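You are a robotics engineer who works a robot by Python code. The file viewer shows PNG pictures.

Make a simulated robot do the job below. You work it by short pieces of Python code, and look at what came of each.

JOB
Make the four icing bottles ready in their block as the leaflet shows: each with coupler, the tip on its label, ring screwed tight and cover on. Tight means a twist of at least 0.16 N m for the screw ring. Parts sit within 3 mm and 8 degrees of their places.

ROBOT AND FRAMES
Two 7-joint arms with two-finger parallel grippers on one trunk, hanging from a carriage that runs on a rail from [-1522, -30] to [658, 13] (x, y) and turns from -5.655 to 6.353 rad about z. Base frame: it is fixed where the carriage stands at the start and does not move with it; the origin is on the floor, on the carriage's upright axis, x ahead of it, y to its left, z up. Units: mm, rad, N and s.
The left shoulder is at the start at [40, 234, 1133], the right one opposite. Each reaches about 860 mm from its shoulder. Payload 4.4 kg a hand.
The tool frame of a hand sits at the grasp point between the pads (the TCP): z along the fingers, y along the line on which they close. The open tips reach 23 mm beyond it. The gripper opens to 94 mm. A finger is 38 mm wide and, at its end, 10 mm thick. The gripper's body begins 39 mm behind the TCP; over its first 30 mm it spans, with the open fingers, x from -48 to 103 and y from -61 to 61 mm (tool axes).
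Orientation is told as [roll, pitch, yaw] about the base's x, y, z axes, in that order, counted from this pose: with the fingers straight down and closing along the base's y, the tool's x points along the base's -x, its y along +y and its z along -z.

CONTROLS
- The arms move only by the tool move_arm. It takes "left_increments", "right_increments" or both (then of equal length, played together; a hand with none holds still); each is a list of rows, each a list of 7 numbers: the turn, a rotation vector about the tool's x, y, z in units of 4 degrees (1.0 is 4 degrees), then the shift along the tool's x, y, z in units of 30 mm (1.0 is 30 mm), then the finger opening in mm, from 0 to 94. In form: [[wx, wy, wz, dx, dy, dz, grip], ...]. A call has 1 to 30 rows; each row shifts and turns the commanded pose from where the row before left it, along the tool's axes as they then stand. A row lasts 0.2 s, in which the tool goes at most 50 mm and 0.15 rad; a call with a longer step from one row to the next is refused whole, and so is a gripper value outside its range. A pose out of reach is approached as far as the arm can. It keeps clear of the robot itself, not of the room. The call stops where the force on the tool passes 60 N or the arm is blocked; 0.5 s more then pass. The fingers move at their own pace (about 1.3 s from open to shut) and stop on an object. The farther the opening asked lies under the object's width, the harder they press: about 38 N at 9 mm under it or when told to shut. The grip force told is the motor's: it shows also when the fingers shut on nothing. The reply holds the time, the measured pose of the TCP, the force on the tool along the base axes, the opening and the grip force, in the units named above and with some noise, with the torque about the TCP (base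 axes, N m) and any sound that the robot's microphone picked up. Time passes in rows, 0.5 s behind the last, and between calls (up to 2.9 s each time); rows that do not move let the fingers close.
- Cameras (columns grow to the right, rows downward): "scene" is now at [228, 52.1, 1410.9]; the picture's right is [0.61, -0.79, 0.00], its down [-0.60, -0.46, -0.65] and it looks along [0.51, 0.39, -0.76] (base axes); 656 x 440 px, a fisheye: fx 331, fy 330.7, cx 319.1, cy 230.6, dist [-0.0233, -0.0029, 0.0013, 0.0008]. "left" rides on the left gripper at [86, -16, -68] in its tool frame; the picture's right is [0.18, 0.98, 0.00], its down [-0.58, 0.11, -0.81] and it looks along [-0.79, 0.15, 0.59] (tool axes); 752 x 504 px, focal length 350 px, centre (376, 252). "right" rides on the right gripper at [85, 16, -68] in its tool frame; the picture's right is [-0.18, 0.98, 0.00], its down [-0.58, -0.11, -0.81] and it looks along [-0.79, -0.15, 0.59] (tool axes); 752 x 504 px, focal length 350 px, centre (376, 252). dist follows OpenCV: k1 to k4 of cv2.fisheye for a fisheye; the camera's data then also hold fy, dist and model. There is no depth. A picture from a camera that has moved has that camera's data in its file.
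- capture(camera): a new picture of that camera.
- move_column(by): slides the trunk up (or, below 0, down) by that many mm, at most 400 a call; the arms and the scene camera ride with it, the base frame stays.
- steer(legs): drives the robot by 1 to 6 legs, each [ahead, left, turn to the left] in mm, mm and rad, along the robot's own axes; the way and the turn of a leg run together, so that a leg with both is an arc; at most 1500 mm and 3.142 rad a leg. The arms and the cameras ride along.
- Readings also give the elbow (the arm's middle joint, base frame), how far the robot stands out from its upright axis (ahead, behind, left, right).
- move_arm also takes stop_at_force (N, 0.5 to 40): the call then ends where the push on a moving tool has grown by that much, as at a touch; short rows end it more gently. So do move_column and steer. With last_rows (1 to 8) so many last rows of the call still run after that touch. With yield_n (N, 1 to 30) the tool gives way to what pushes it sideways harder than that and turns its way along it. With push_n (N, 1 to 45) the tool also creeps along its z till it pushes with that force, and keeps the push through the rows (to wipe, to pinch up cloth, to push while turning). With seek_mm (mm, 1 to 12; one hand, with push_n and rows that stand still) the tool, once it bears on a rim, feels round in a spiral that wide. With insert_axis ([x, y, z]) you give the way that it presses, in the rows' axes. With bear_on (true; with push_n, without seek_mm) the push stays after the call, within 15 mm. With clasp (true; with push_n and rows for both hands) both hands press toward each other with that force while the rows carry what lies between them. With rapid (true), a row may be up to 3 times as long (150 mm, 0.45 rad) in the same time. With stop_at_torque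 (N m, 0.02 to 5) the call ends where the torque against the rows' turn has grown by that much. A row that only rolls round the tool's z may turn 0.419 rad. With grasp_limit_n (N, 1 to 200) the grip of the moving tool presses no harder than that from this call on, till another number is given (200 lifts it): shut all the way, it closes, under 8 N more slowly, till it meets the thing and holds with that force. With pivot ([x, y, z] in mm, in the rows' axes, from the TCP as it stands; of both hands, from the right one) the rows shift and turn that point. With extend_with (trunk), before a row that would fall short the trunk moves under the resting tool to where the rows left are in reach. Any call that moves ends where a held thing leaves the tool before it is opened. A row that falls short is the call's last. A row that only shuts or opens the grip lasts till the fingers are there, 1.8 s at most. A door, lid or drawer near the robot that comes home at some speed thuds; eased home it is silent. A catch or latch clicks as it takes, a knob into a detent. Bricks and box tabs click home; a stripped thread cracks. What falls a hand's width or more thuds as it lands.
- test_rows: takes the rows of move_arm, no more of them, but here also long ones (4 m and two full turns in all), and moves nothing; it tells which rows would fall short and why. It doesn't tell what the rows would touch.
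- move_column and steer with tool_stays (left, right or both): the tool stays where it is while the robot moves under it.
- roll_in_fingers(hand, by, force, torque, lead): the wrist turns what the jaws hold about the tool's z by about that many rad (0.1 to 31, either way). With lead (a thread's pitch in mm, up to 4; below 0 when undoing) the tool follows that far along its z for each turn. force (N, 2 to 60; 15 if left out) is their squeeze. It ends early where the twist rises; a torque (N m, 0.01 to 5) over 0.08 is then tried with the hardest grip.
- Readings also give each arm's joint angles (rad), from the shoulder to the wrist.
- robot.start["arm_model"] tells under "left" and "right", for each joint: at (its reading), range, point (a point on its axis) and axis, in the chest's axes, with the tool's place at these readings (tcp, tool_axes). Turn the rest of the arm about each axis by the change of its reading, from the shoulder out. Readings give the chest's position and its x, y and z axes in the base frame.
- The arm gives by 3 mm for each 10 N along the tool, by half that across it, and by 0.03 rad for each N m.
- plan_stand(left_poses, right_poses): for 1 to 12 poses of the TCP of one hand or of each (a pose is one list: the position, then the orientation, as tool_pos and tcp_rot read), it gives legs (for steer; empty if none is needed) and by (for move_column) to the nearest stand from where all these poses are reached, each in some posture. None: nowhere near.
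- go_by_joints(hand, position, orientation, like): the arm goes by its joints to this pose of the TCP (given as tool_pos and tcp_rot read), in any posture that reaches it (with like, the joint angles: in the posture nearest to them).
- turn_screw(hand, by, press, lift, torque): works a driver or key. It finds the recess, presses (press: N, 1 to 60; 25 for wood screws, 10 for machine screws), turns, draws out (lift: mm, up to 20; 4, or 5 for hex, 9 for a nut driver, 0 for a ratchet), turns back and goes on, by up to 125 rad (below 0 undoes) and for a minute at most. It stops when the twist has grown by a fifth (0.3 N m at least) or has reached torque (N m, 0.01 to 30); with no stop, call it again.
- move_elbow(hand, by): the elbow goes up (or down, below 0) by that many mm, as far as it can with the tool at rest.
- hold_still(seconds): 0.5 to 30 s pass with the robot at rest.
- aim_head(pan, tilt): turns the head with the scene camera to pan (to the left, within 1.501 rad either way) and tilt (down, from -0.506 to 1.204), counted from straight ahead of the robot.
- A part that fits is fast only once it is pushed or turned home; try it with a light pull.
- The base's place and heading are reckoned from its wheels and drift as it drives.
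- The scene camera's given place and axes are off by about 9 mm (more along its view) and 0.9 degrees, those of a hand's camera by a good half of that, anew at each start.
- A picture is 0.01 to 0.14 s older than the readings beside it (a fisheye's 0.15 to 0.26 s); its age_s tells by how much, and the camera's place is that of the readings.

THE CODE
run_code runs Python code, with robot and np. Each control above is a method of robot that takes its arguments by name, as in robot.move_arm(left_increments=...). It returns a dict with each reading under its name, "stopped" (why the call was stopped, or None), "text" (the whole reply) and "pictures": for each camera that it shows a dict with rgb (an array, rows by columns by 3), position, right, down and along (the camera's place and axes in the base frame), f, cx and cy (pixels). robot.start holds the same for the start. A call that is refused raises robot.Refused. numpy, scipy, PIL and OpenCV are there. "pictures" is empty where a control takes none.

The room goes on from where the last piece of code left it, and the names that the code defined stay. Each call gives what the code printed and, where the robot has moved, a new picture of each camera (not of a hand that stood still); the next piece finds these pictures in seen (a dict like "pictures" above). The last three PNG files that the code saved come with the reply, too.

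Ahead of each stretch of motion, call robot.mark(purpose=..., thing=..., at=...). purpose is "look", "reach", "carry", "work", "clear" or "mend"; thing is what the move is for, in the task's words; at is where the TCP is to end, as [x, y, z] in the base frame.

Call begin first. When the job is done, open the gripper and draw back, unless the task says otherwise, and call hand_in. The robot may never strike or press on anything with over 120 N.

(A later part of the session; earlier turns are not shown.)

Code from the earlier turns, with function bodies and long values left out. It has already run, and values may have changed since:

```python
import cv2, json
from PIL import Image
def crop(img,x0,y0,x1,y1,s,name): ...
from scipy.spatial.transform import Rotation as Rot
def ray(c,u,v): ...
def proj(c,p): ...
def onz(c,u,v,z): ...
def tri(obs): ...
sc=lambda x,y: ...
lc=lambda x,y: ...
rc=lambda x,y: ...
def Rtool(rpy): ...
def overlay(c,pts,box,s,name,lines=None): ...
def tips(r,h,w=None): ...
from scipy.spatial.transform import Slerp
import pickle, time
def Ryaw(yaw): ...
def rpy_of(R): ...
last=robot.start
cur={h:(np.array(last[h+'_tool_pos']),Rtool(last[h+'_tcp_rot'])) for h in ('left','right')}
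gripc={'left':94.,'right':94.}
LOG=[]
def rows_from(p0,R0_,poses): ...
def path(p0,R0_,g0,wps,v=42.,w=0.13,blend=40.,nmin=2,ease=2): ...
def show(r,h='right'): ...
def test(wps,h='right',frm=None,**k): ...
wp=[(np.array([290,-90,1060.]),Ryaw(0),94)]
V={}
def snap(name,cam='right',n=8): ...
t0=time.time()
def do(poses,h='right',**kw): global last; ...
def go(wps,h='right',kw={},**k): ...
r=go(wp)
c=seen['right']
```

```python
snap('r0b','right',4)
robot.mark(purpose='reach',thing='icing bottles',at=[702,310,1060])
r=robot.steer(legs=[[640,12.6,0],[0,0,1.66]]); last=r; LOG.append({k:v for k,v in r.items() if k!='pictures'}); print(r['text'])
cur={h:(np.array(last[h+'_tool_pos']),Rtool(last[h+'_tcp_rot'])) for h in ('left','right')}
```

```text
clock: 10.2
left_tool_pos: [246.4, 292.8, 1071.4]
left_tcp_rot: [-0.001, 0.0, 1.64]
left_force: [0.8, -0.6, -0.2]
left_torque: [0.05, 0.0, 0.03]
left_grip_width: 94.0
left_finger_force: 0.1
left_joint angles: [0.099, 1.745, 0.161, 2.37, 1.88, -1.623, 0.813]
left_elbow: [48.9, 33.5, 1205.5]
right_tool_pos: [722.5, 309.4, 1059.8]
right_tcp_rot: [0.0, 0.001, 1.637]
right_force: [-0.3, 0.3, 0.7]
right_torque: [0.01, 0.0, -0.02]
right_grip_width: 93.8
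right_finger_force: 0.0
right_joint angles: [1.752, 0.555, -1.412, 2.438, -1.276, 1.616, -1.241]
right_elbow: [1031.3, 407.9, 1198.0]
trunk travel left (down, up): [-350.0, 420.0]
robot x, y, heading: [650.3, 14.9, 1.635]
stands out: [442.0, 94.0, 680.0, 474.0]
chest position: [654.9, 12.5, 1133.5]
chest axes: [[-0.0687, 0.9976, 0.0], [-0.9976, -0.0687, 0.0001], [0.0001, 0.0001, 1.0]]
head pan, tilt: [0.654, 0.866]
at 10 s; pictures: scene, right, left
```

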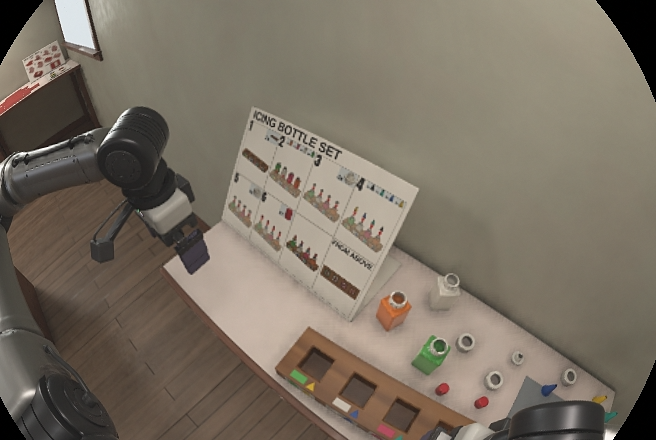

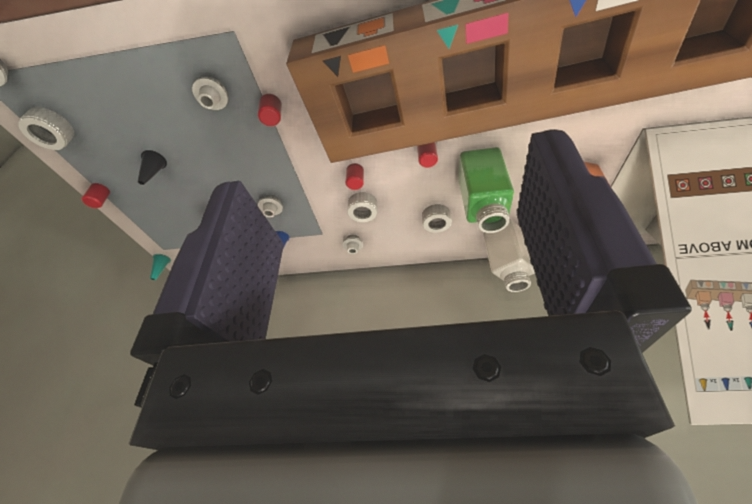

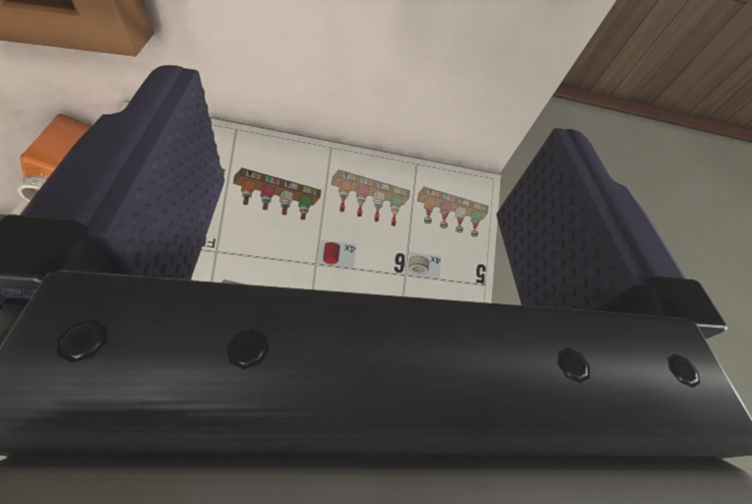

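```python
s1=snap('s1','scene',10);l1=snap('l1','left',8);r1=snap('r1','right',10)
crop(s1['rgb'],210,95,430,330,5,'a.png')
Image.fromarray(l1['rgb'][110:310,200:510][::-1,::-1]).resize((1240,800),Image.LANCZOS).save('b.png')
Image.fromarray(r1['rgb'][0:320][::-1,::-1]).resize((1504,640),Image.LANCZOS).save('c.png')
print(r1['position'],r1['right'],r1['down'],r1['along'])
```

```text
[ 712.4  222.4 1128.6] [-0.99  0.12  0.  ] [0.07 0.59 0.81] [ 0.09  0.8  -0.59]
at 10 s; pictures: a.png, b.png, c.png
```

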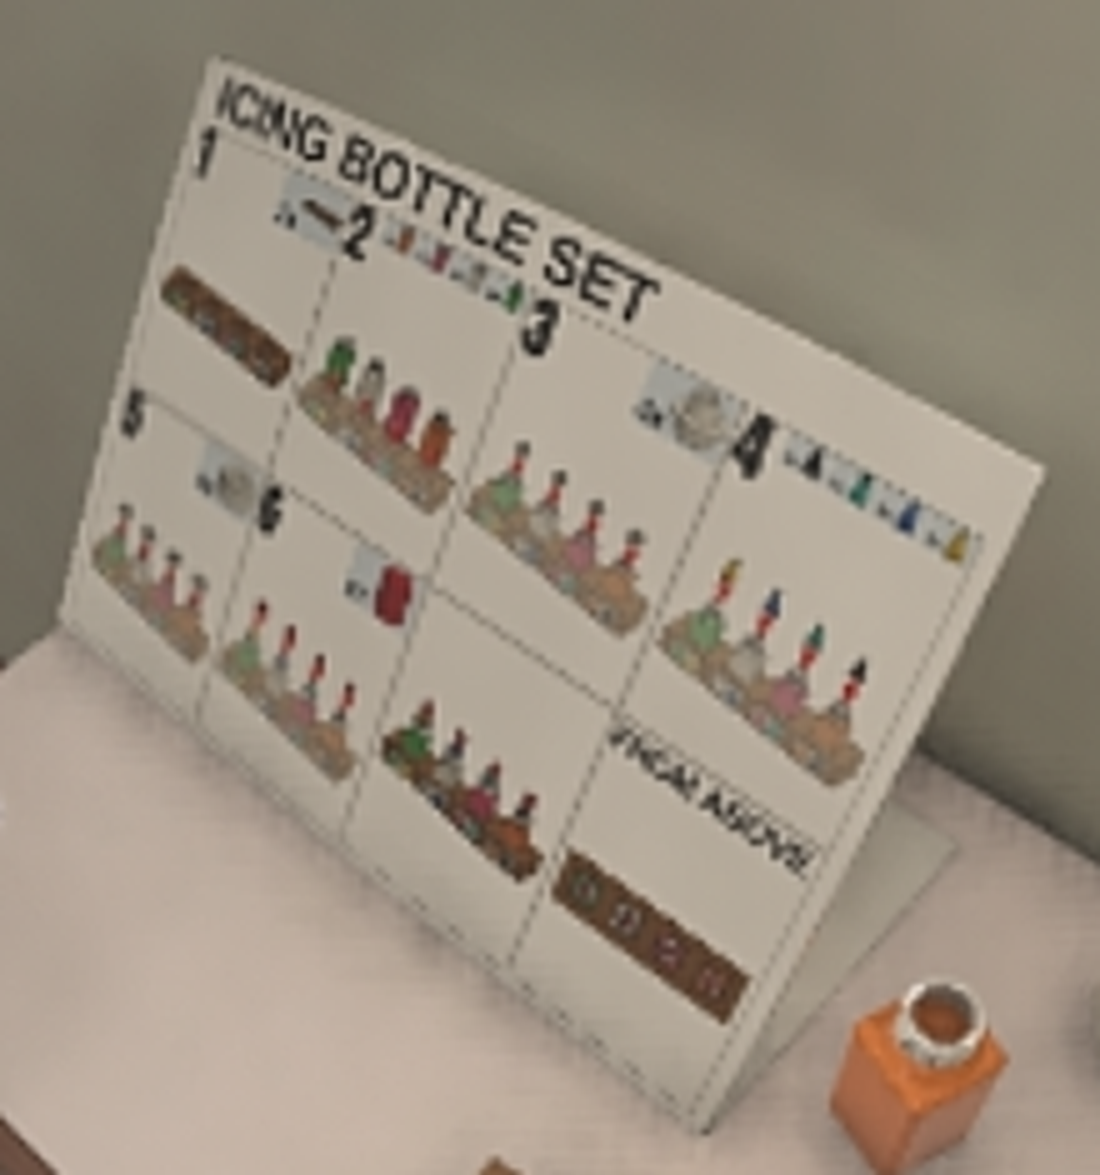

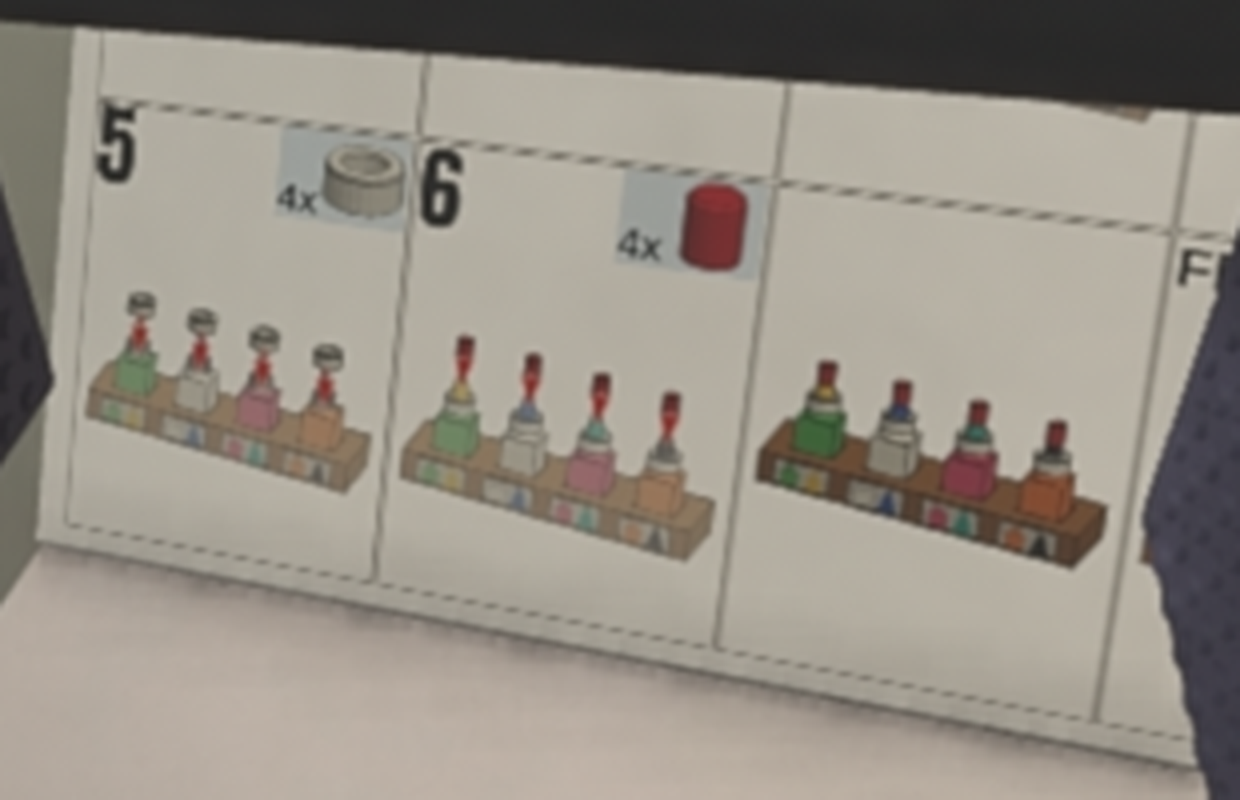

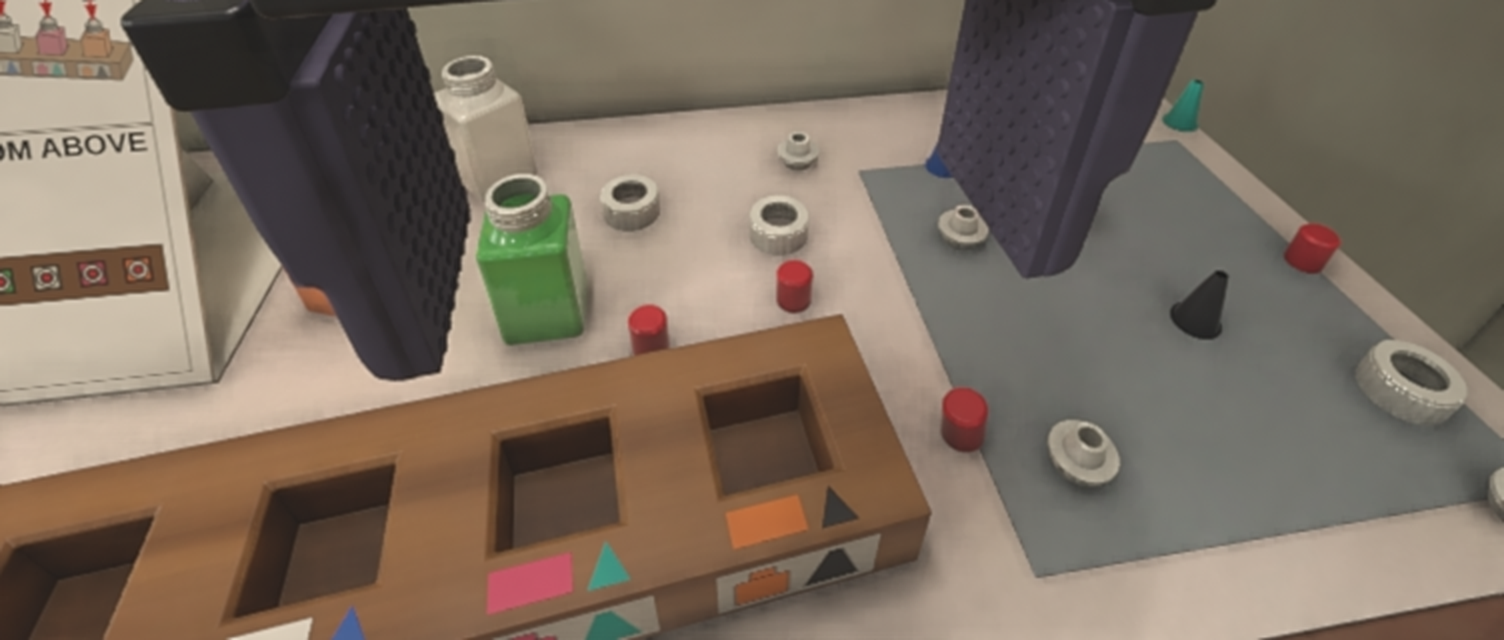

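```python
from PIL import ImageDraw
def zoom(c,box,s,name,pts=(),lines=(),grid=10,gamma=1.0):
    x0,y0,x1,y1=box
    a=c['rgb'][y0:y1,x0:x1]
    if gamma!=1: a=(255*(a/255.)**gamma).astype(np.uint8)
    im=np.array(Image.fromarray(a).resize((int((x1-x0)*s),int((y1-y0)*s)),Image.BICUBIC))
    off=0.5 if c.get('model')=='fisheye' else 0.0
    for p in pts:
        u=(proj(c,p)+off-[x0,y0])*s
        cv2.circle(im,(int(round(u[0])),int(round(u[1]))),2,(255,255,0),-1)
    for L in lines:
        U=np.array([(proj(c,p)+off-[x0,y0])*s-0.5 for p in L])
        cv2.polylines(im,[np.round(U*16).astype(np.int32)],False,(0,255,255),1,cv2.LINE_AA,4)
    Image.fromarray(im).save(name); return im
zoom(r1,(280,0,752,180),3,'a.png'); zoom(s1,(265,260,625,440),4,'b.png')
```

```text
at 10 s; pictures: a.png, b.png
```

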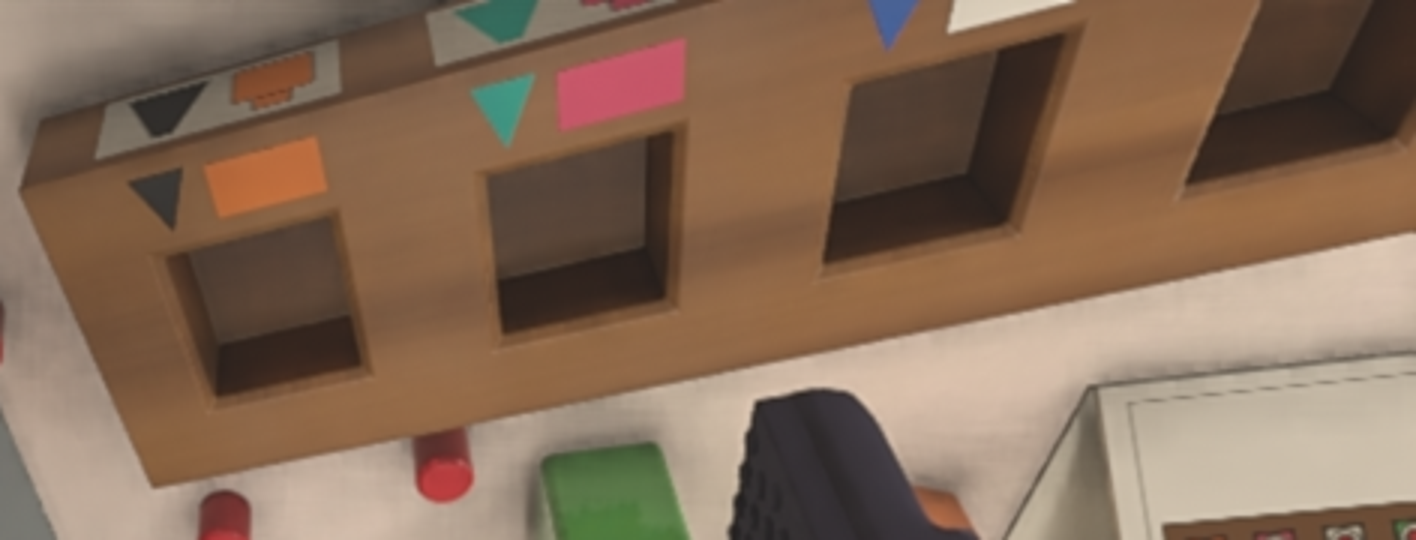

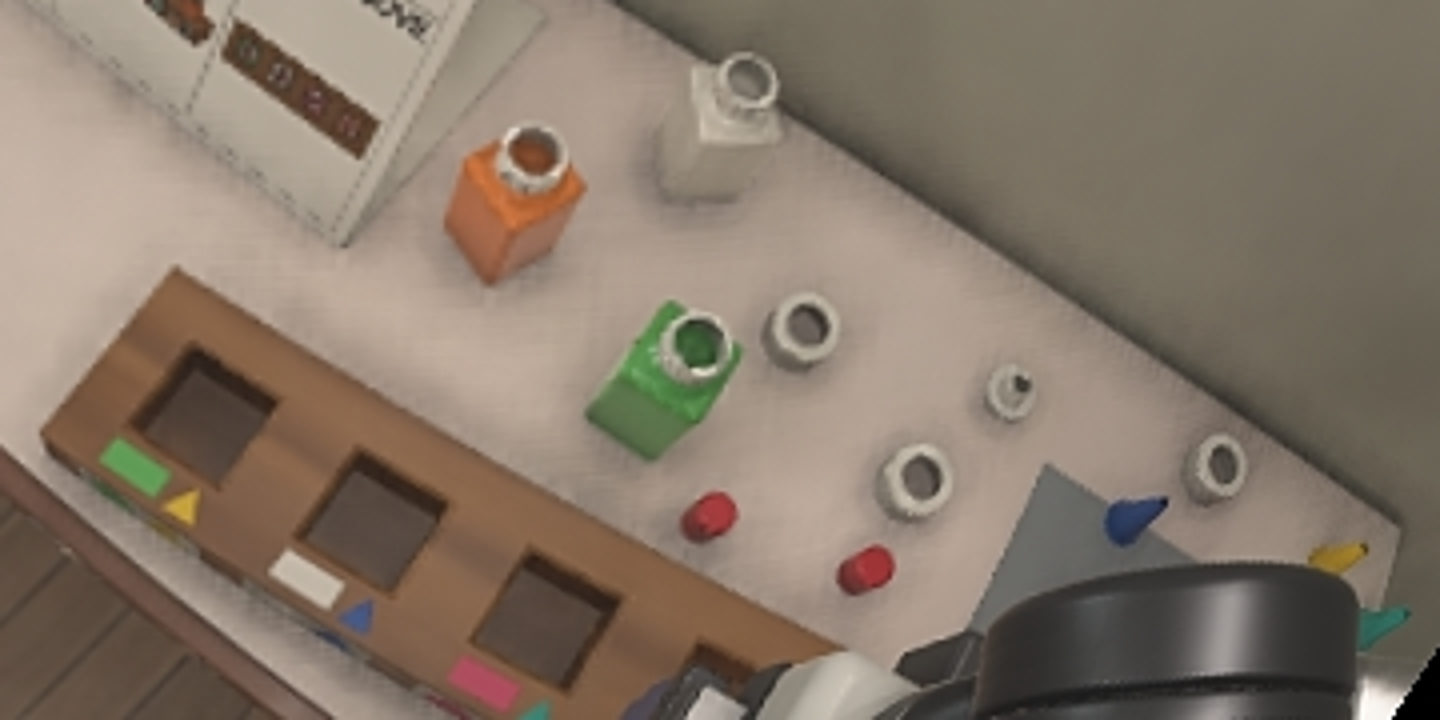

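```python
from scipy.optimize import least_squares
OBS=[]
def add(view,org,s,d,flip=False):
    for k,(x,y) in d.items():
        u,v=(org[0]-x/s,org[1]-y/s) if flip else (org[0]+x/s,org[1]+y/s)
        if V[view]['cam']=='scene': u-=.5;v-=.5
        OBS.append((view,k,u,v))
add('r1',(280,0),3,dict(ktri=(162,192.7),ttri=(505,104),olab=(267.5,177.3),plab=(622,84.5),bc3=(20,191),bc4=(154,488),bc3b=(41,120),leaf=(1092,386),cov1=(445,479)))
add('r1',(752,320),2,dict(gneck=(516,193),wneck=(466,69),ring1=(630,189),ring2=(779,211),coupA=(798,137),cov2=(795,272),cov3=(965,404),coupB=(1091,437),ktip=(1221,273),cov4=(1319,237),ring3=(1419,367),matFL=(1036,576),matBL=(860,171),ttip=(1197,82),coupC=(965,212)),True)
add('s1',(265,260),4,dict(glab=(135,467),ytri=(185,508),wlab=(307,578),btri=(361,618),plab=(485,683),bc1=(177,266),bc2=(40,434),leaf=(345,246),oneck=(535,150),gneck=(702,343),wneck=(749,80),ring1=(808,323),ring2=(923,476),coupA=(1022,383),cov1=(716,510),cov2=(875,564),matBL=(1046,463),ring4=(1225,461),btip=(1164,501),ytip=(1364,549),ttip=(1407,613),tcorner=(1401,525)))
add('s0',(200,90),4,dict(glab=(362,735),ytri=(396,700),wlab=(457,620),btri=(487,588),plab=(538,515),ttri=(565,488),olab=(613,424),ktri=(635,403),bc1=(178,718),bc2=(335,812),bc3=(672,378),bc4=(538,323),leaf=(157,638),oneck=(136,437),gneck=(306,352),wneck=(105,310),ring2=(407,299),coupA=(352,240),cov1=(412,402),cov2=(466,324),cov3=(635,333),cov4=(718,143),coupB=(699,313),coupC=(528,230),ktip=(698,190),ring3=(801,201),ring4=(444,147),matFL=(718,390),matBL=(410,246),btip=(464,166),ytip=(531,76),ttip=(585,63),tcorner=(525,72)))
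add('l0',(230,50),4,dict(glab=(187,365),ytri=(197,457),wlab=(239,619),btri=(243,681),plab=(274,796),ttri=(277,843),olab=(300,929),bc1=(563,213),bc2=(103,193),oneck=(980,728),gneck=(757,930),cov1=(625,845),cov2=(636,953),ring1=(906,845),leaf=(808,318)))
add('r0',(580,0),4,dict(cov3=(615,395),coupB=(443,555),ktip=(527,797),ktri=(625,202),matFL=(315,427),cov4=(470,912),bc3=(520,342),bc3b=(443,270),ring3=(257,900)))
def camR(c):
    U,_,Wt=np.linalg.svd(np.c_[c['right'],c['down'],c['along']]); return U@Wt
def corr(c,m,odo=None):
    R=camR(c); d=dict(c); p=c['position']+R@m[:3]; R=R@Rot.from_rotvec(m[3:6]).as_matrix()
    if odo is not None:
        Z=Rot.from_rotvec([0,0,odo[2]]).as_matrix(); p=Z@p+[odo[0],odo[1],0]; R=Z@R
    d['position']=p; d['right'],d['down'],d['along']=R.T; return d
names=sorted({o[1] for o in OBS}); PRE=('s0','l0','r0','r0b'); ci={'scene':0,'left':1,'right':2}
X0=np.array([tri([(V[v],u,w) for v,k,u,w in OBS if k==n])[0] for n in names])
def cams(x): return {v:corr(V[v],x[6*ci[V[v]['cam']]:6*ci[V[v]['cam']]+6],x[18:21] if v in PRE else None) for v in V}
sig=np.r_[[5,5,8],[.011]*3,[3,3,4],[.006]*3,[3,3,4],[.006]*3,10,5,.01]
def res(x):
    C=cams(x); X=x[21:].reshape(-1,3); r=[(proj(C[v],X[names.index(k)])-[u,w])/0.5 for v,k,u,w in OBS]
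    N=dict(zip(names,X)); top=np.array([N[k][2] for k in('ktri','ttri','btri','ytri','olab','plab','wlab','glab','bc1','bc2','bc3','bc4')])
    tb=np.array([N[k][2] for k in('matFL','matBL','bc3b','tcorner')])
    return np.r_[np.ravel(r),x[:21]/sig,(top-top.mean())/.3,(tb-tb.mean())/1]
sol=least_squares(res,np.r_[np.zeros(21),X0.ravel()],loss='soft_l1',x_scale=np.r_[sig,np.ones(X0.size)]); x=sol.x
print('rms px',np.sqrt(np.mean(sol.fun[:2*len(OBS)]**2))*.5)
for i in range(3): print(x[6*i:6*i+3],np.degrees(x[6*i+3:6*i+6]))
print(x[18:21]); N0=dict(zip(names,x[21:].reshape(-1,3))); xBA=x.copy()
for k,v in N0.items(): print(k,v)
```

```text
rms px 0.32035249178954395
[  1.17   0.79 -11.18] [-0.53 -0.95 -1.05]
[-2.04  7.45 16.78] [-0.38  0.83  0.94]
[-0.4  -3.39 -1.06] [-0.47  0.25  0.06]
[ -1.96 -10.62   0.01]
bc1 [408.53 399.34 842.63]
bc2 [422.29 298.14 842.58]
bc3 [797.01 348.21 842.65]
bc3b [797.03 348.04 802.39]
bc4 [783.29 449.3  842.69]
btip [894.45 606.7  849.29]
btri [582.61 329.21 842.66]
coupA [792.37 632.89 821.98]
coupB [886.35 381.2  824.7 ]
coupC [883.12 534.56 826.09]
cov1 [682.73 475.47 821.22]
cov2 [768.33 500.47 821.27]
cov3 [837.2  406.95 819.55]
cov4 [1073.59  477.71  838.25]
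glab [464.56 315.59 842.77]
gneck [622.44 505.04 893.29]
ktip [988.95 449.61 847.73]
ktri [760.23 352.74 842.69]
leaf [451.64 476.9  800.78]
matBL [835.9  613.28 801.51]
matFL [845.55 336.15 801.87]
olab [731.95 352.07 842.78]
oneck [507.78 534.43 893.33]
plab [642.85 340.17 842.73]
ring1 [669.55 590.34 818.07]
ring2 [766.67 554.57 820.89]
ring3 [1063.92  395.42  828.71]
ring4 [940.91 669.87 820.55]
tcorner [1116.13  723.81  801.9 ]
ttip [1113.61  649.75  836.26]
ttri [671.03 341.45 842.73]
wlab [553.86 327.9  842.72]
wneck [569.34 638.16 892.72]
ytip [1053.71  662.15  844.12]
ytri [493.37 317.14 842.74]
at 10 s; pictures: none, as the robot has not moved
```

```python
C=cams(xBA)
def ortho(c,cx_,cy_,z,half,s,gamma=1.0):
    n=int(2*half*s); g=(np.arange(n)+.5)/s-half
    X,Y=np.meshgrid(cx_+g,cy_-g); Pp=np.stack([X,Y,np.full_like(X,z)],-1).reshape(-1,3)
    U=projN(c,Pp); off=0 if c.get('model')=='fisheye' else .5
    return cv2.remap(c['rgb'],(U[:,0]-off).reshape(n,n).astype(np.float32),(U[:,1]-off).reshape(n,n).astype(np.float32),cv2.INTER_CUBIC)
def projN(c,Pp):
    q=np.atleast_2d(Pp)-c['position']; x,y,z=q@c['right'],q@c['down'],q@c['along']
    if c.get('model')=='fisheye':
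        r=np.hypot(x,y); th=np.arctan2(r,z); k=c['dist']; td=th*(1+k[0]*th**2+k[1]*th**4+k[2]*th**6+k[3]*th**8)
        return np.c_[c['cx']+c['f']*td*x/r,c['cy']+c['fy']*td*y/r]
    return np.c_[c['cx']+c['f']*x/z,c['cy']+c['f']*y/z]
def circ(p,r,z=None,n=48):
    a=np.linspace(0,2*np.pi,n+1); return np.c_[p[0]+r*np.cos(a),p[1]+r*np.sin(a),np.full(n+1,p[2] if z is None else z)]
def sq(p,a,h,z,h2=None):
    h2=h if h2 is None else h2; c_,s_=np.cos(a),np.sin(a)
    return np.array([[p[0]+c_*x-s_*y,p[1]+s_*x+c_*y,z] for x,y in((-h,-h2),(h,-h2),(h,h2),(-h,h2),(-h,-h2))])
def tile(c,p,half,size=400,lines=(),flip=None,gamma=1.0):
    """crop around the projection of p; half in mm; hand views are turned upright"""
    off=0.5 if c.get('model')=='fisheye' else 0.0
    u=proj(c,p)+off; dist=np.linalg.norm(np.array(p)-c['position']) if off else (np.array(p)-c['position'])@c['along']
    hp=half*c['f']/dist; s=size/(2*hp); flip=(off==0) if flip is None else flip; sg=-1 if flip else 1
    M=np.array([[sg*s,0,size/2-.5+sg*s*(.5-u[0])],[0,sg*s,size/2-.5+sg*s*(.5-u[1])]])
    im=cv2.warpAffine(c['rgb'],M,(size,size),flags=cv2.INTER_CUBIC)
    if gamma!=1: im=(255*(im/255.)**gamma).astype(np.uint8)
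    for L in lines:
        U=(projN(c,L)+off-u)*s*sg+size/2-.5
        if len(U)==1: cv2.circle(im,tuple(int(t) for t in np.round(U[0])),1,(255,255,0),-1)
        else: cv2.polylines(im,[np.round(U*16).astype(np.int32)],False,(0,255,255),1,cv2.LINE_AA,4)
    return im
def save(ts,name,cols=3):
    while len(ts)%cols: ts=ts+[np.zeros_like(ts[0])]
    Image.fromarray(np.vstack([np.hstack(ts[i:i+cols]) for i in range(0,len(ts),cols)])).save(name)
for x_,y_ in((505,345),(584,333)): print(onz(C['r1'],752-x_/2,320-y_/2,802))
for n,pp in dict(g=[(588,412),(652,462)],o=[(446,222),(490,285),(552,250)],w=[(668,198),(740,200)]).items():
    Q=[onz(C['s1'],265+a/4-.5,260+b/4-.5,802) for a,b in pp]; print(n,Q,[np.degrees(np.arctan2(*(Q[i+1]-Q[i])[1::-1])) for i in range(len(Q)-1)])
ZT=802.
def bottleL(p,a,z0=ZT,h=22,hb=72): return [sq(p,a,h,z0),sq(p,a,h,z0+hb),circ(p,15.5,z0+91),circ(p,12,z0+91)]
B={'g':[N0['gneck'][:2],np.radians(0)],'o':[N0['oneck'][:2],np.radians(-15)],'w':[N0['wneck'][:2],np.radians(40)]}
save([tile(C[v],np.r_[B[k][0],850],65,400,bottleL(*B[k])) for v in('s1','r1','l0') for k in 'gow'],'a.png')
```

```text
[601.78 483.06 802.  ]
[645.13 486.35 802.  ]
g [array([601.71, 485.42, 802.  ]), array([643.34, 484.19, 802.  ])] [np.float64(-1.7015739645786578)]
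o [array([481.99, 522.21, 802.  ]), array([521.32, 508.76, 802.  ]), array([534.5 , 545.57, 802.  ])] [np.float64(-18.892702025168834), np.float64(70.3003999241024)]
w [array([566.76, 611.77, 802.  ]), array([600.26, 637.23, 802.  ])] [np.float64(37.230252851333425)]
at 10 s; pictures: a.png
```

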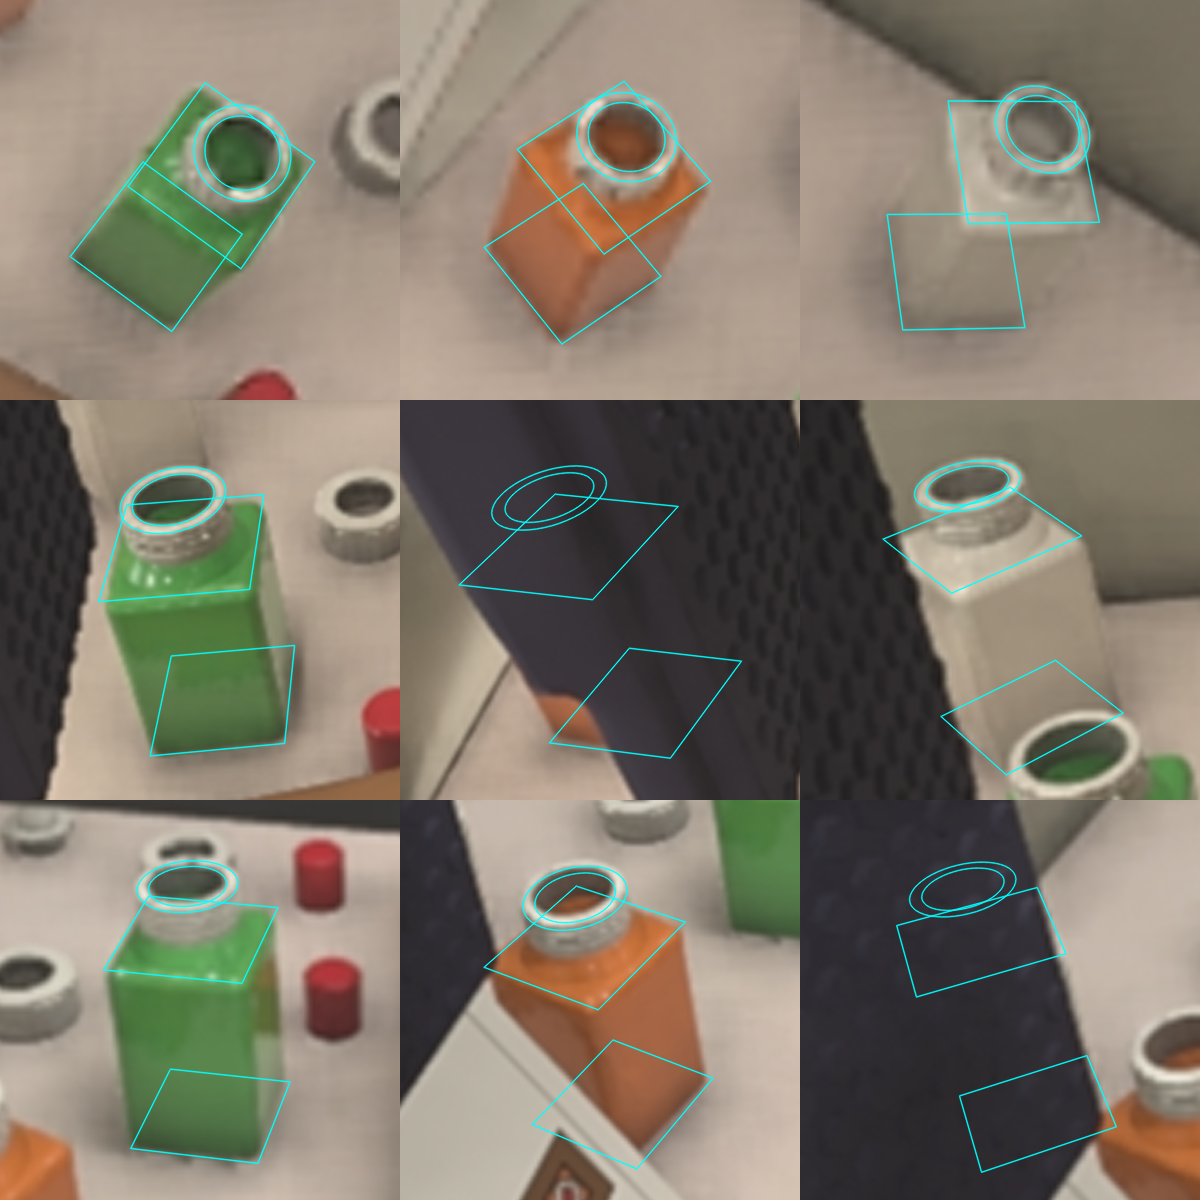

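```python
a=onz(C['r1'],280+668/3,299/3,840); o,d=ray(C['r1'],280+646/3,248/3); t=(a[:2]-o[:2])@d[:2]/(d[:2]@d[:2]); print('pocket floor',o+t*d,a)
wp=[(np.array([622,505,942.]),Ryaw(np.pi/2),72)]
test(wp)
robot.mark(purpose='look',thing='icing bottles and block',at=[722,309,1060])
last=robot.aim_head(pan=-0.1,tilt=1.0)
robot.mark(purpose='reach',thing='green icing bottle',at=[622,505,870])
r=go(wp); print(r['right_joint angles'],r['right_elbow'],r['chest position'])
r2=snap('r2');s2=snap('s2','scene',6)
```

```text
pocket floor [621.17 401.   811.27] [620.66 400.74 840.  ]
8 every row is in reach
t 13.7 stop None pos [622.2, 505.3, 942.9] rot [-0.004, 0.003, 1.572] F [-0.4, 0.4, 0.4] T [0.01, -0.05, 0.0] w 71.9 0.1
[1.546, 0.3, -1.607, 1.698, -1.595, 1.532, -1.677] [942.2, 439.9, 1120.1] [654.5, 12.8, 1129.2]
at 14 s; pictures: scene, right
```

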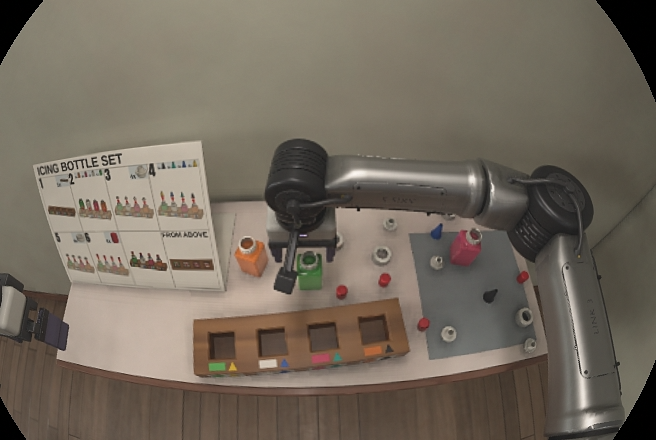

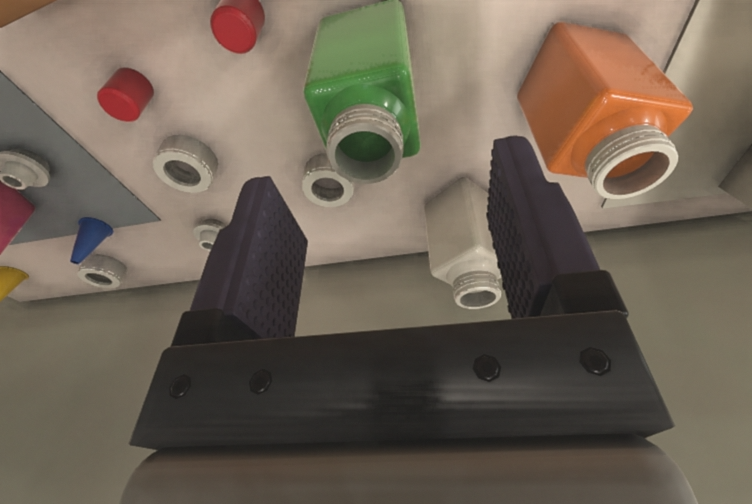

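```python
C=cams(xBA); c=C['r2']
ts=[tile(c,np.r_[B[k][0],860],60,450,bottleL(*B[k],hb=70)) for k in 'gow']
ts+=[tile(c,N0[k]-[0,0,8],30,450,[circ(N0[k],r_),N0[k][None]]) for k,r_ in(('ring1',11),('ring2',11),('ring4',11),('cov1',9),('cov2',9),('coupC',5))]
save(ts,'a.png')
```

```text
at 14 s; pictures: a.png
```

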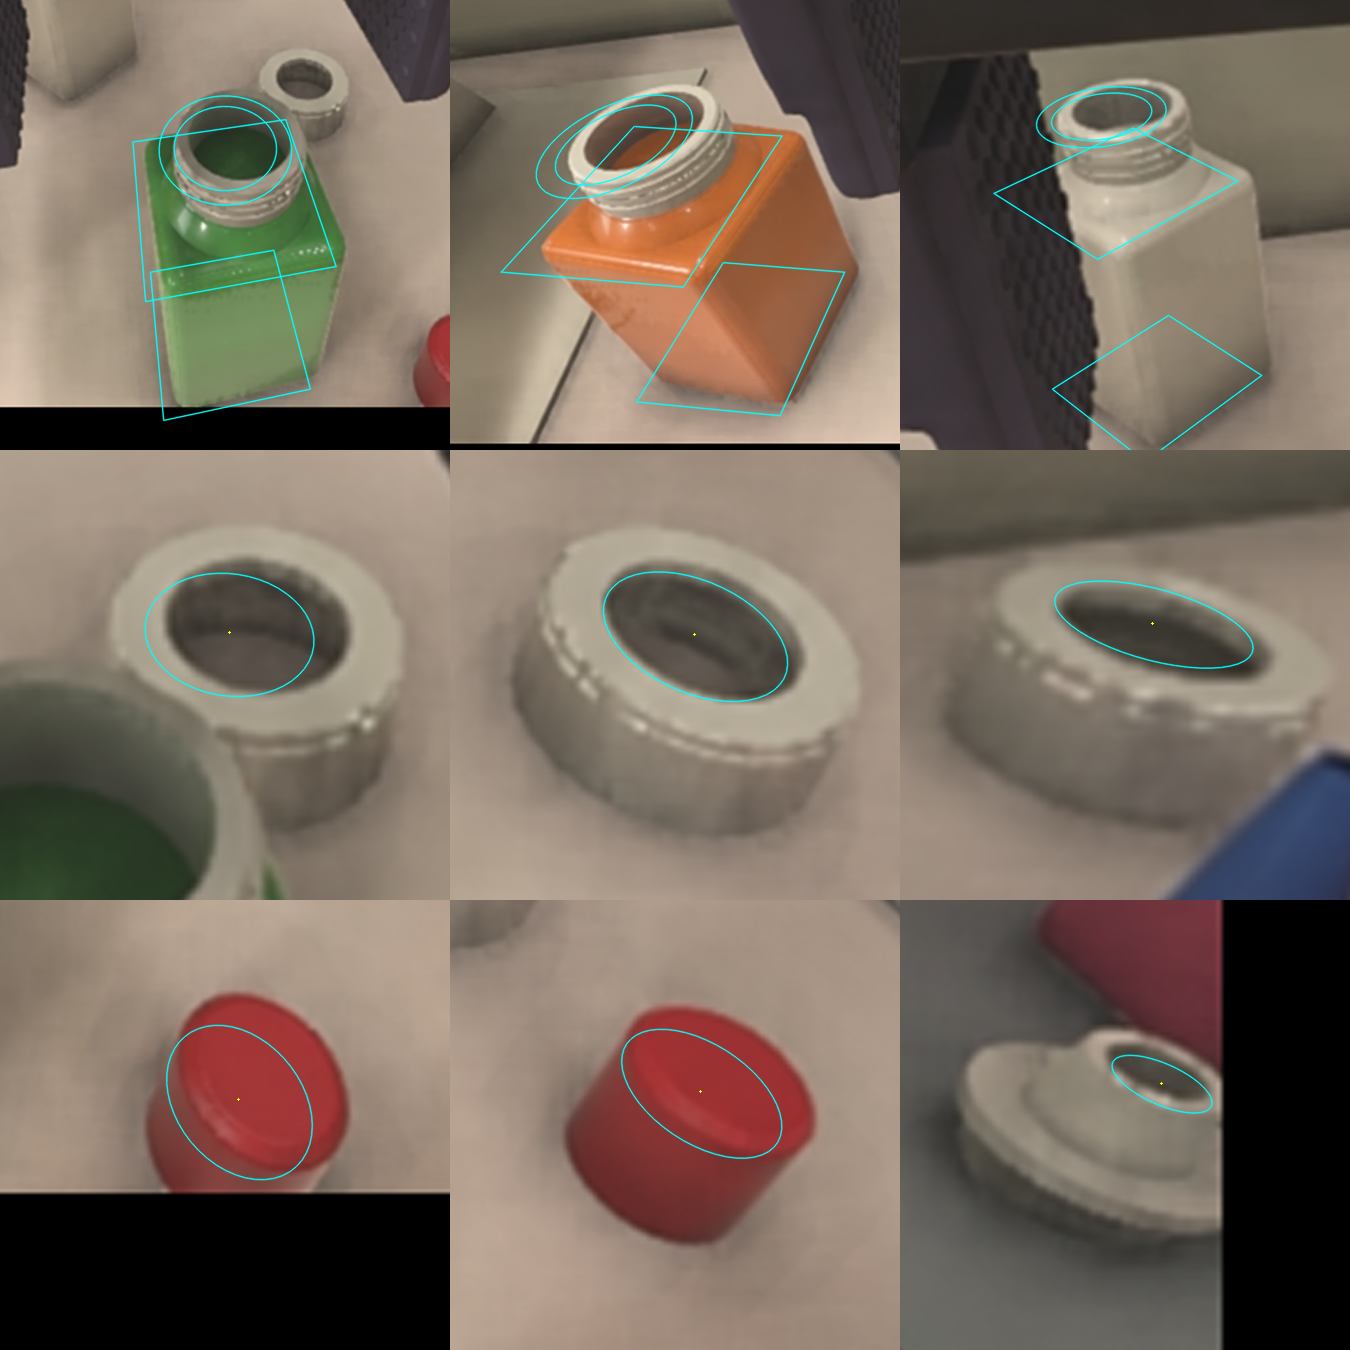

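```python
from scipy.ndimage import map_coordinates, gaussian_filter
def chan(c,ch):
    a=c['rgb'].astype(float)
    if isinstance(ch,str):
        if ch=='gray': return a.mean(2)
        if ch=='red': return a[...,0]-a[...,1]
    return a@np.array(ch,float)
def edges(c,Pp,Nn,pol,search,ch='gray',minmag=3):
    """Pp 3D points, Nn 3D outward directions; returns edge pixels and weights"""
    G=gaussian_filter(chan(c,ch),0.5); off=0 if c.get('model')=='fisheye' else .5
    U=projN(c,Pp); T=np.gradient(U,axis=0); n=np.c_[T[:,1],-T[:,0]]; n/=np.linalg.norm(n,axis=1)[:,None]
    n*=np.sign(np.sum(n*(projN(c,Pp+Nn*.5)-U),1))[:,None]
    ts=np.arange(-search-.5,search+.51,.1); S=U[:,None,:]+ts[None,:,None]*n[:,None,:]
    I=map_coordinates(G,[S[...,1]-off,S[...,0]-off],order=3,mode='nearest'); D=(I[:,10:]-I[:,:-10]); tt=ts[5:-5]
    D=np.abs(D) if pol==0 else D*pol
    k=D.argmax(1); mag=D.max(1); H,W=G.shape
    ok=(k>0)&(k<len(tt)-1)&(mag>minmag)&(U[:,0]>2)&(U[:,0]<W-2)&(U[:,1]>2)&(U[:,1]<H-2)
    return (U+tt[k][:,None]*n),n,mag,ok
def fitcirc(c,p,r,pol,search=(4,2,1.5),ch='gray',arc=None,fixr=False,n=72,ret=False):
    """arc: (a0,a1) deg, 0 = the side toward the camera"""
    x=np.array([p[0],p[1],r],float); z=p[2]
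    a0=np.arctan2(*(c['position'][:2]-x[:2])[::-1]); a=a0+np.radians(np.linspace(*(arc or (-180,175)),n)); Nn=np.c_[np.cos(a),np.sin(a),0*a]
    f=lambda x:np.array([x[0],x[1],z])+(r if fixr else x[2])*Nn
    for s in search:
        E,nn,mag,ok=edges(c,f(x),Nn,pol,s,ch)
        if ok.sum()<8: return None
        wgt=np.minimum(mag/np.median(mag[ok]),1)
        so=least_squares(lambda x:np.r_[(np.sum((projN(c,f(x))-E)*nn,1)*wgt)[ok],1e-3*(x[2]-r)],x,loss='cauchy',f_scale=.3 if s<3 else 1.); x=so.x
    q=np.array([x[0],x[1],z]); out=(q,(r if fixr else x[2]),float(np.median(np.abs(so.fun))),int(ok.sum()))
    return out
def tpix(c,p,half,size,X,Y):
    off=0.5 if c.get('model')=='fisheye' else 0.0
    u=proj(c,p); dist=np.linalg.norm(np.array(p)-c['position']) if off else (np.array(p)-c['position'])@c['along']
    s=size/(2*half*c['f']/dist); sg=1 if off else -1
    return u+(np.array([X,Y])%size-size/2)/s*sg
init={('r2','gneck'):onz(c,*tpix(c,np.r_[B['g'][0],860],60,450,237,143),893),('r2','oneck'):onz(c,*tpix(c,np.r_[B['o'][0],860],60,450,644,137),893),('r2','wneck'):onz(c,*tpix(c,np.r_[B['w'][0],860],60,450,1122,112),893)}
for k,(X,Y) in dict(ring1=(257,627),ring2=(705,636),ring4=(1163,632),cov1=(262,1082),cov2=(722,1080)).items(): init['r2',k]=onz(c,*tpix(c,N0[k]-[0,0,8],30,450,X,Y),N0[k][2])
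for k in('gneck','wneck','ring1','ring2','ring3','coupB','coupC','coupA'): init['r1',k]=N0[k]
ts=[];FIT={}
for (v,k),p in init.items():
    if k[:3]=='cov': f=fitcirc(C[v],p,10.5,-1,ch='red',arc=(100,260),search=(3,2))
    else: f=fitcirc(C[v],p,{'n':12.3,'i':11.8,'o':4.5}[k[1]],1,search=(2.5,1.5,1))
    FIT[v,k]=f; print(v,k,f); ts.append(tile(C[v],p,22,300,[circ(f[0],f[1])]))
save(ts,'a.png',4)
```

```text
r2 gneck (array([624.98, 505.86, 893.  ]), np.float64(12.849303256019772), 0.1598740542258461, 29)
r2 oneck (array([512.6 , 537.85, 893.  ]), np.float64(12.359458165445394), 0.018333768928585722, 72)
r2 wneck (array([574.08, 641.72, 893.  ]), np.float64(12.161783986747407), 0.0717637998699295, 68)
r2 ring1 (array([673.63, 591.27, 818.07]), np.float64(12.085301170470261), 0.08977330860933314, 72)
r2 ring2 (array([768.37, 555.28, 820.89]), np.float64(11.898874302608913), 0.07419467111675024, 72)
r2 ring4 (array([940.5 , 667.56, 820.55]), np.float64(11.639688966503508), 0.05318081918812295, 72)
r2 cov1 (array([687.28, 477.49, 821.22]), np.float64(10.114841589846742), 0.07020945911191355, 72)
r2 cov2 (array([772.74, 501.98, 821.27]), np.float64(10.169176828846226), 0.09930207637182197, 72)
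r1 gneck (array([622.52, 504.87, 893.29]), np.float64(11.91608665360265), 0.08084604105806052, 72)
r1 wneck (array([569.59, 639.59, 892.72]), np.float64(11.61538803346264), 0.09814472854931452, 72)
r1 ring1 (array([669.57, 588.76, 818.07]), np.float64(11.602744604795078), 0.08616831510606186, 72)
r1 ring2 (array([766.64, 552.07, 820.89]), np.float64(11.627866502843114), 0.0810946488803263, 72)
r1 ring3 (array([1063.19,  393.88,  828.71]), np.float64(11.57891262803595), 0.08191815040715784, 70)
r1 coupB (array([886.31, 380.99, 824.7 ]), np.float64(5.081635864282387), 0.07949633188138565, 72)
r1 coupC (array([883.63, 533.41, 826.09]), np.float64(4.484071356770611), 0.09938306339723973, 72)
r1 coupA (array([792.78, 631.7 , 821.98]), np.float64(4.466383783856787), 0.0040050044417667165, 72)
at 14 s; pictures: a.png
```

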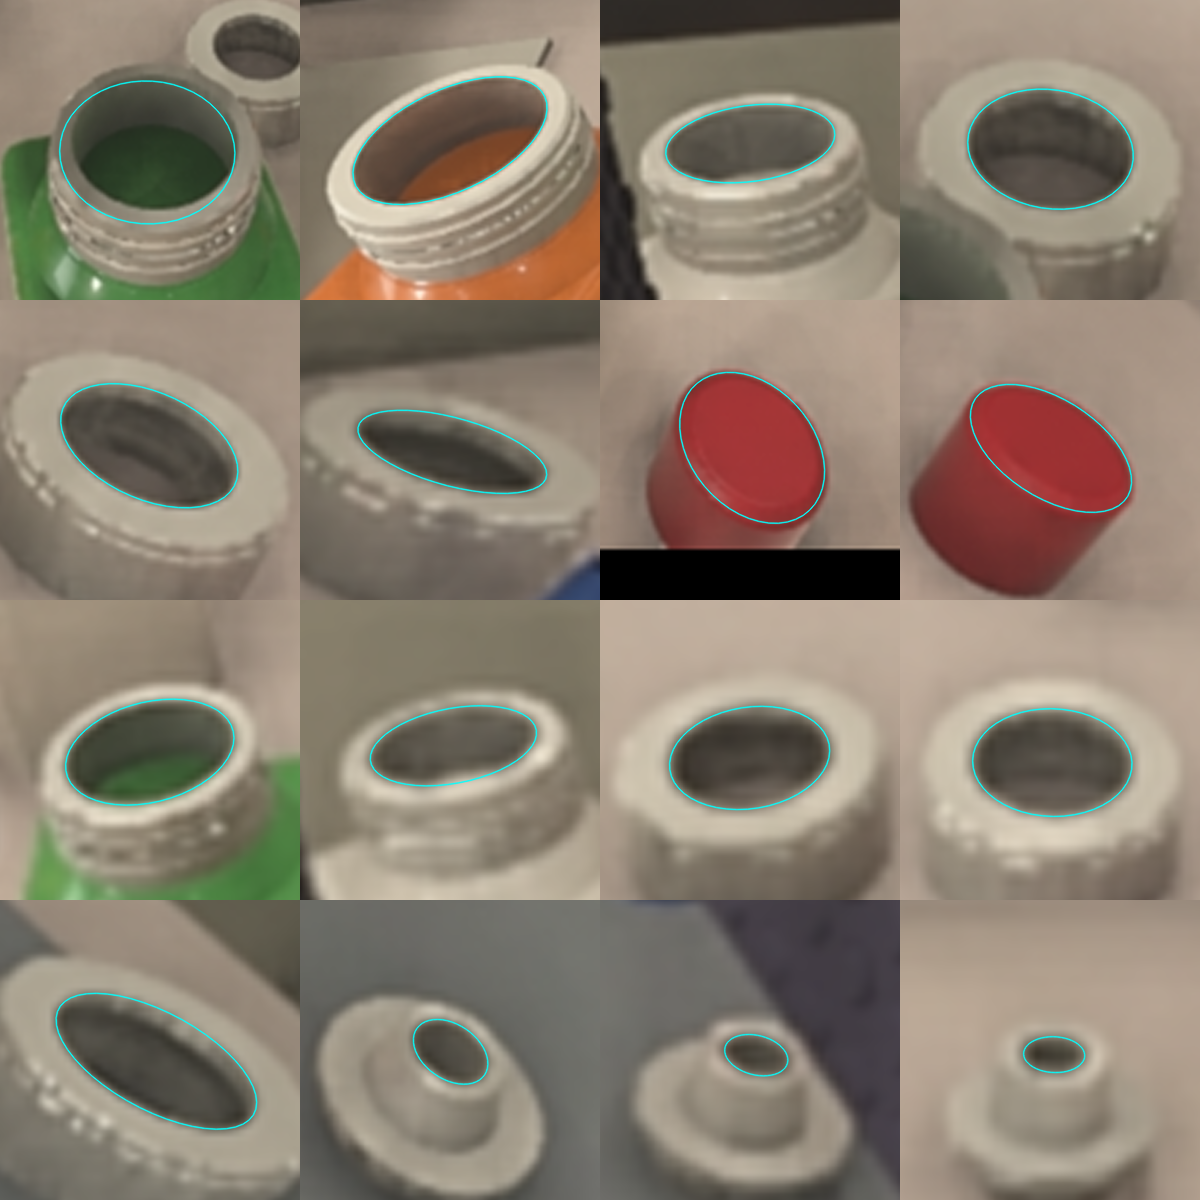

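```python
p=onz(c,*tpix(c,init['r2','gneck'],22,300,154,146),893)
f=fitcirc(c,p,12.3,1,search=(2,1.5,1),arc=(-130,130)); print(f); FIT['r2','gneck']=f
f2=fitcirc(c,f[0],15.2,1,search=(2,1.5,1),arc=(150,260)); print(f2)
save([tile(c,p,22,500,[circ(f[0],f[1])],gamma=.7)],'a.png',1)
zoom(s2,(180,205,560,385),4,'b.png');
```

```text
(array([626.46, 507.32, 893.  ]), np.float64(12.306167562367602), 0.06105256966966657, 71)
(array([626.6 , 507.11, 893.  ]), np.float64(15.112420514183212), 0.09470325589425503, 70)
at 14 s; pictures: a.png, b.png
```

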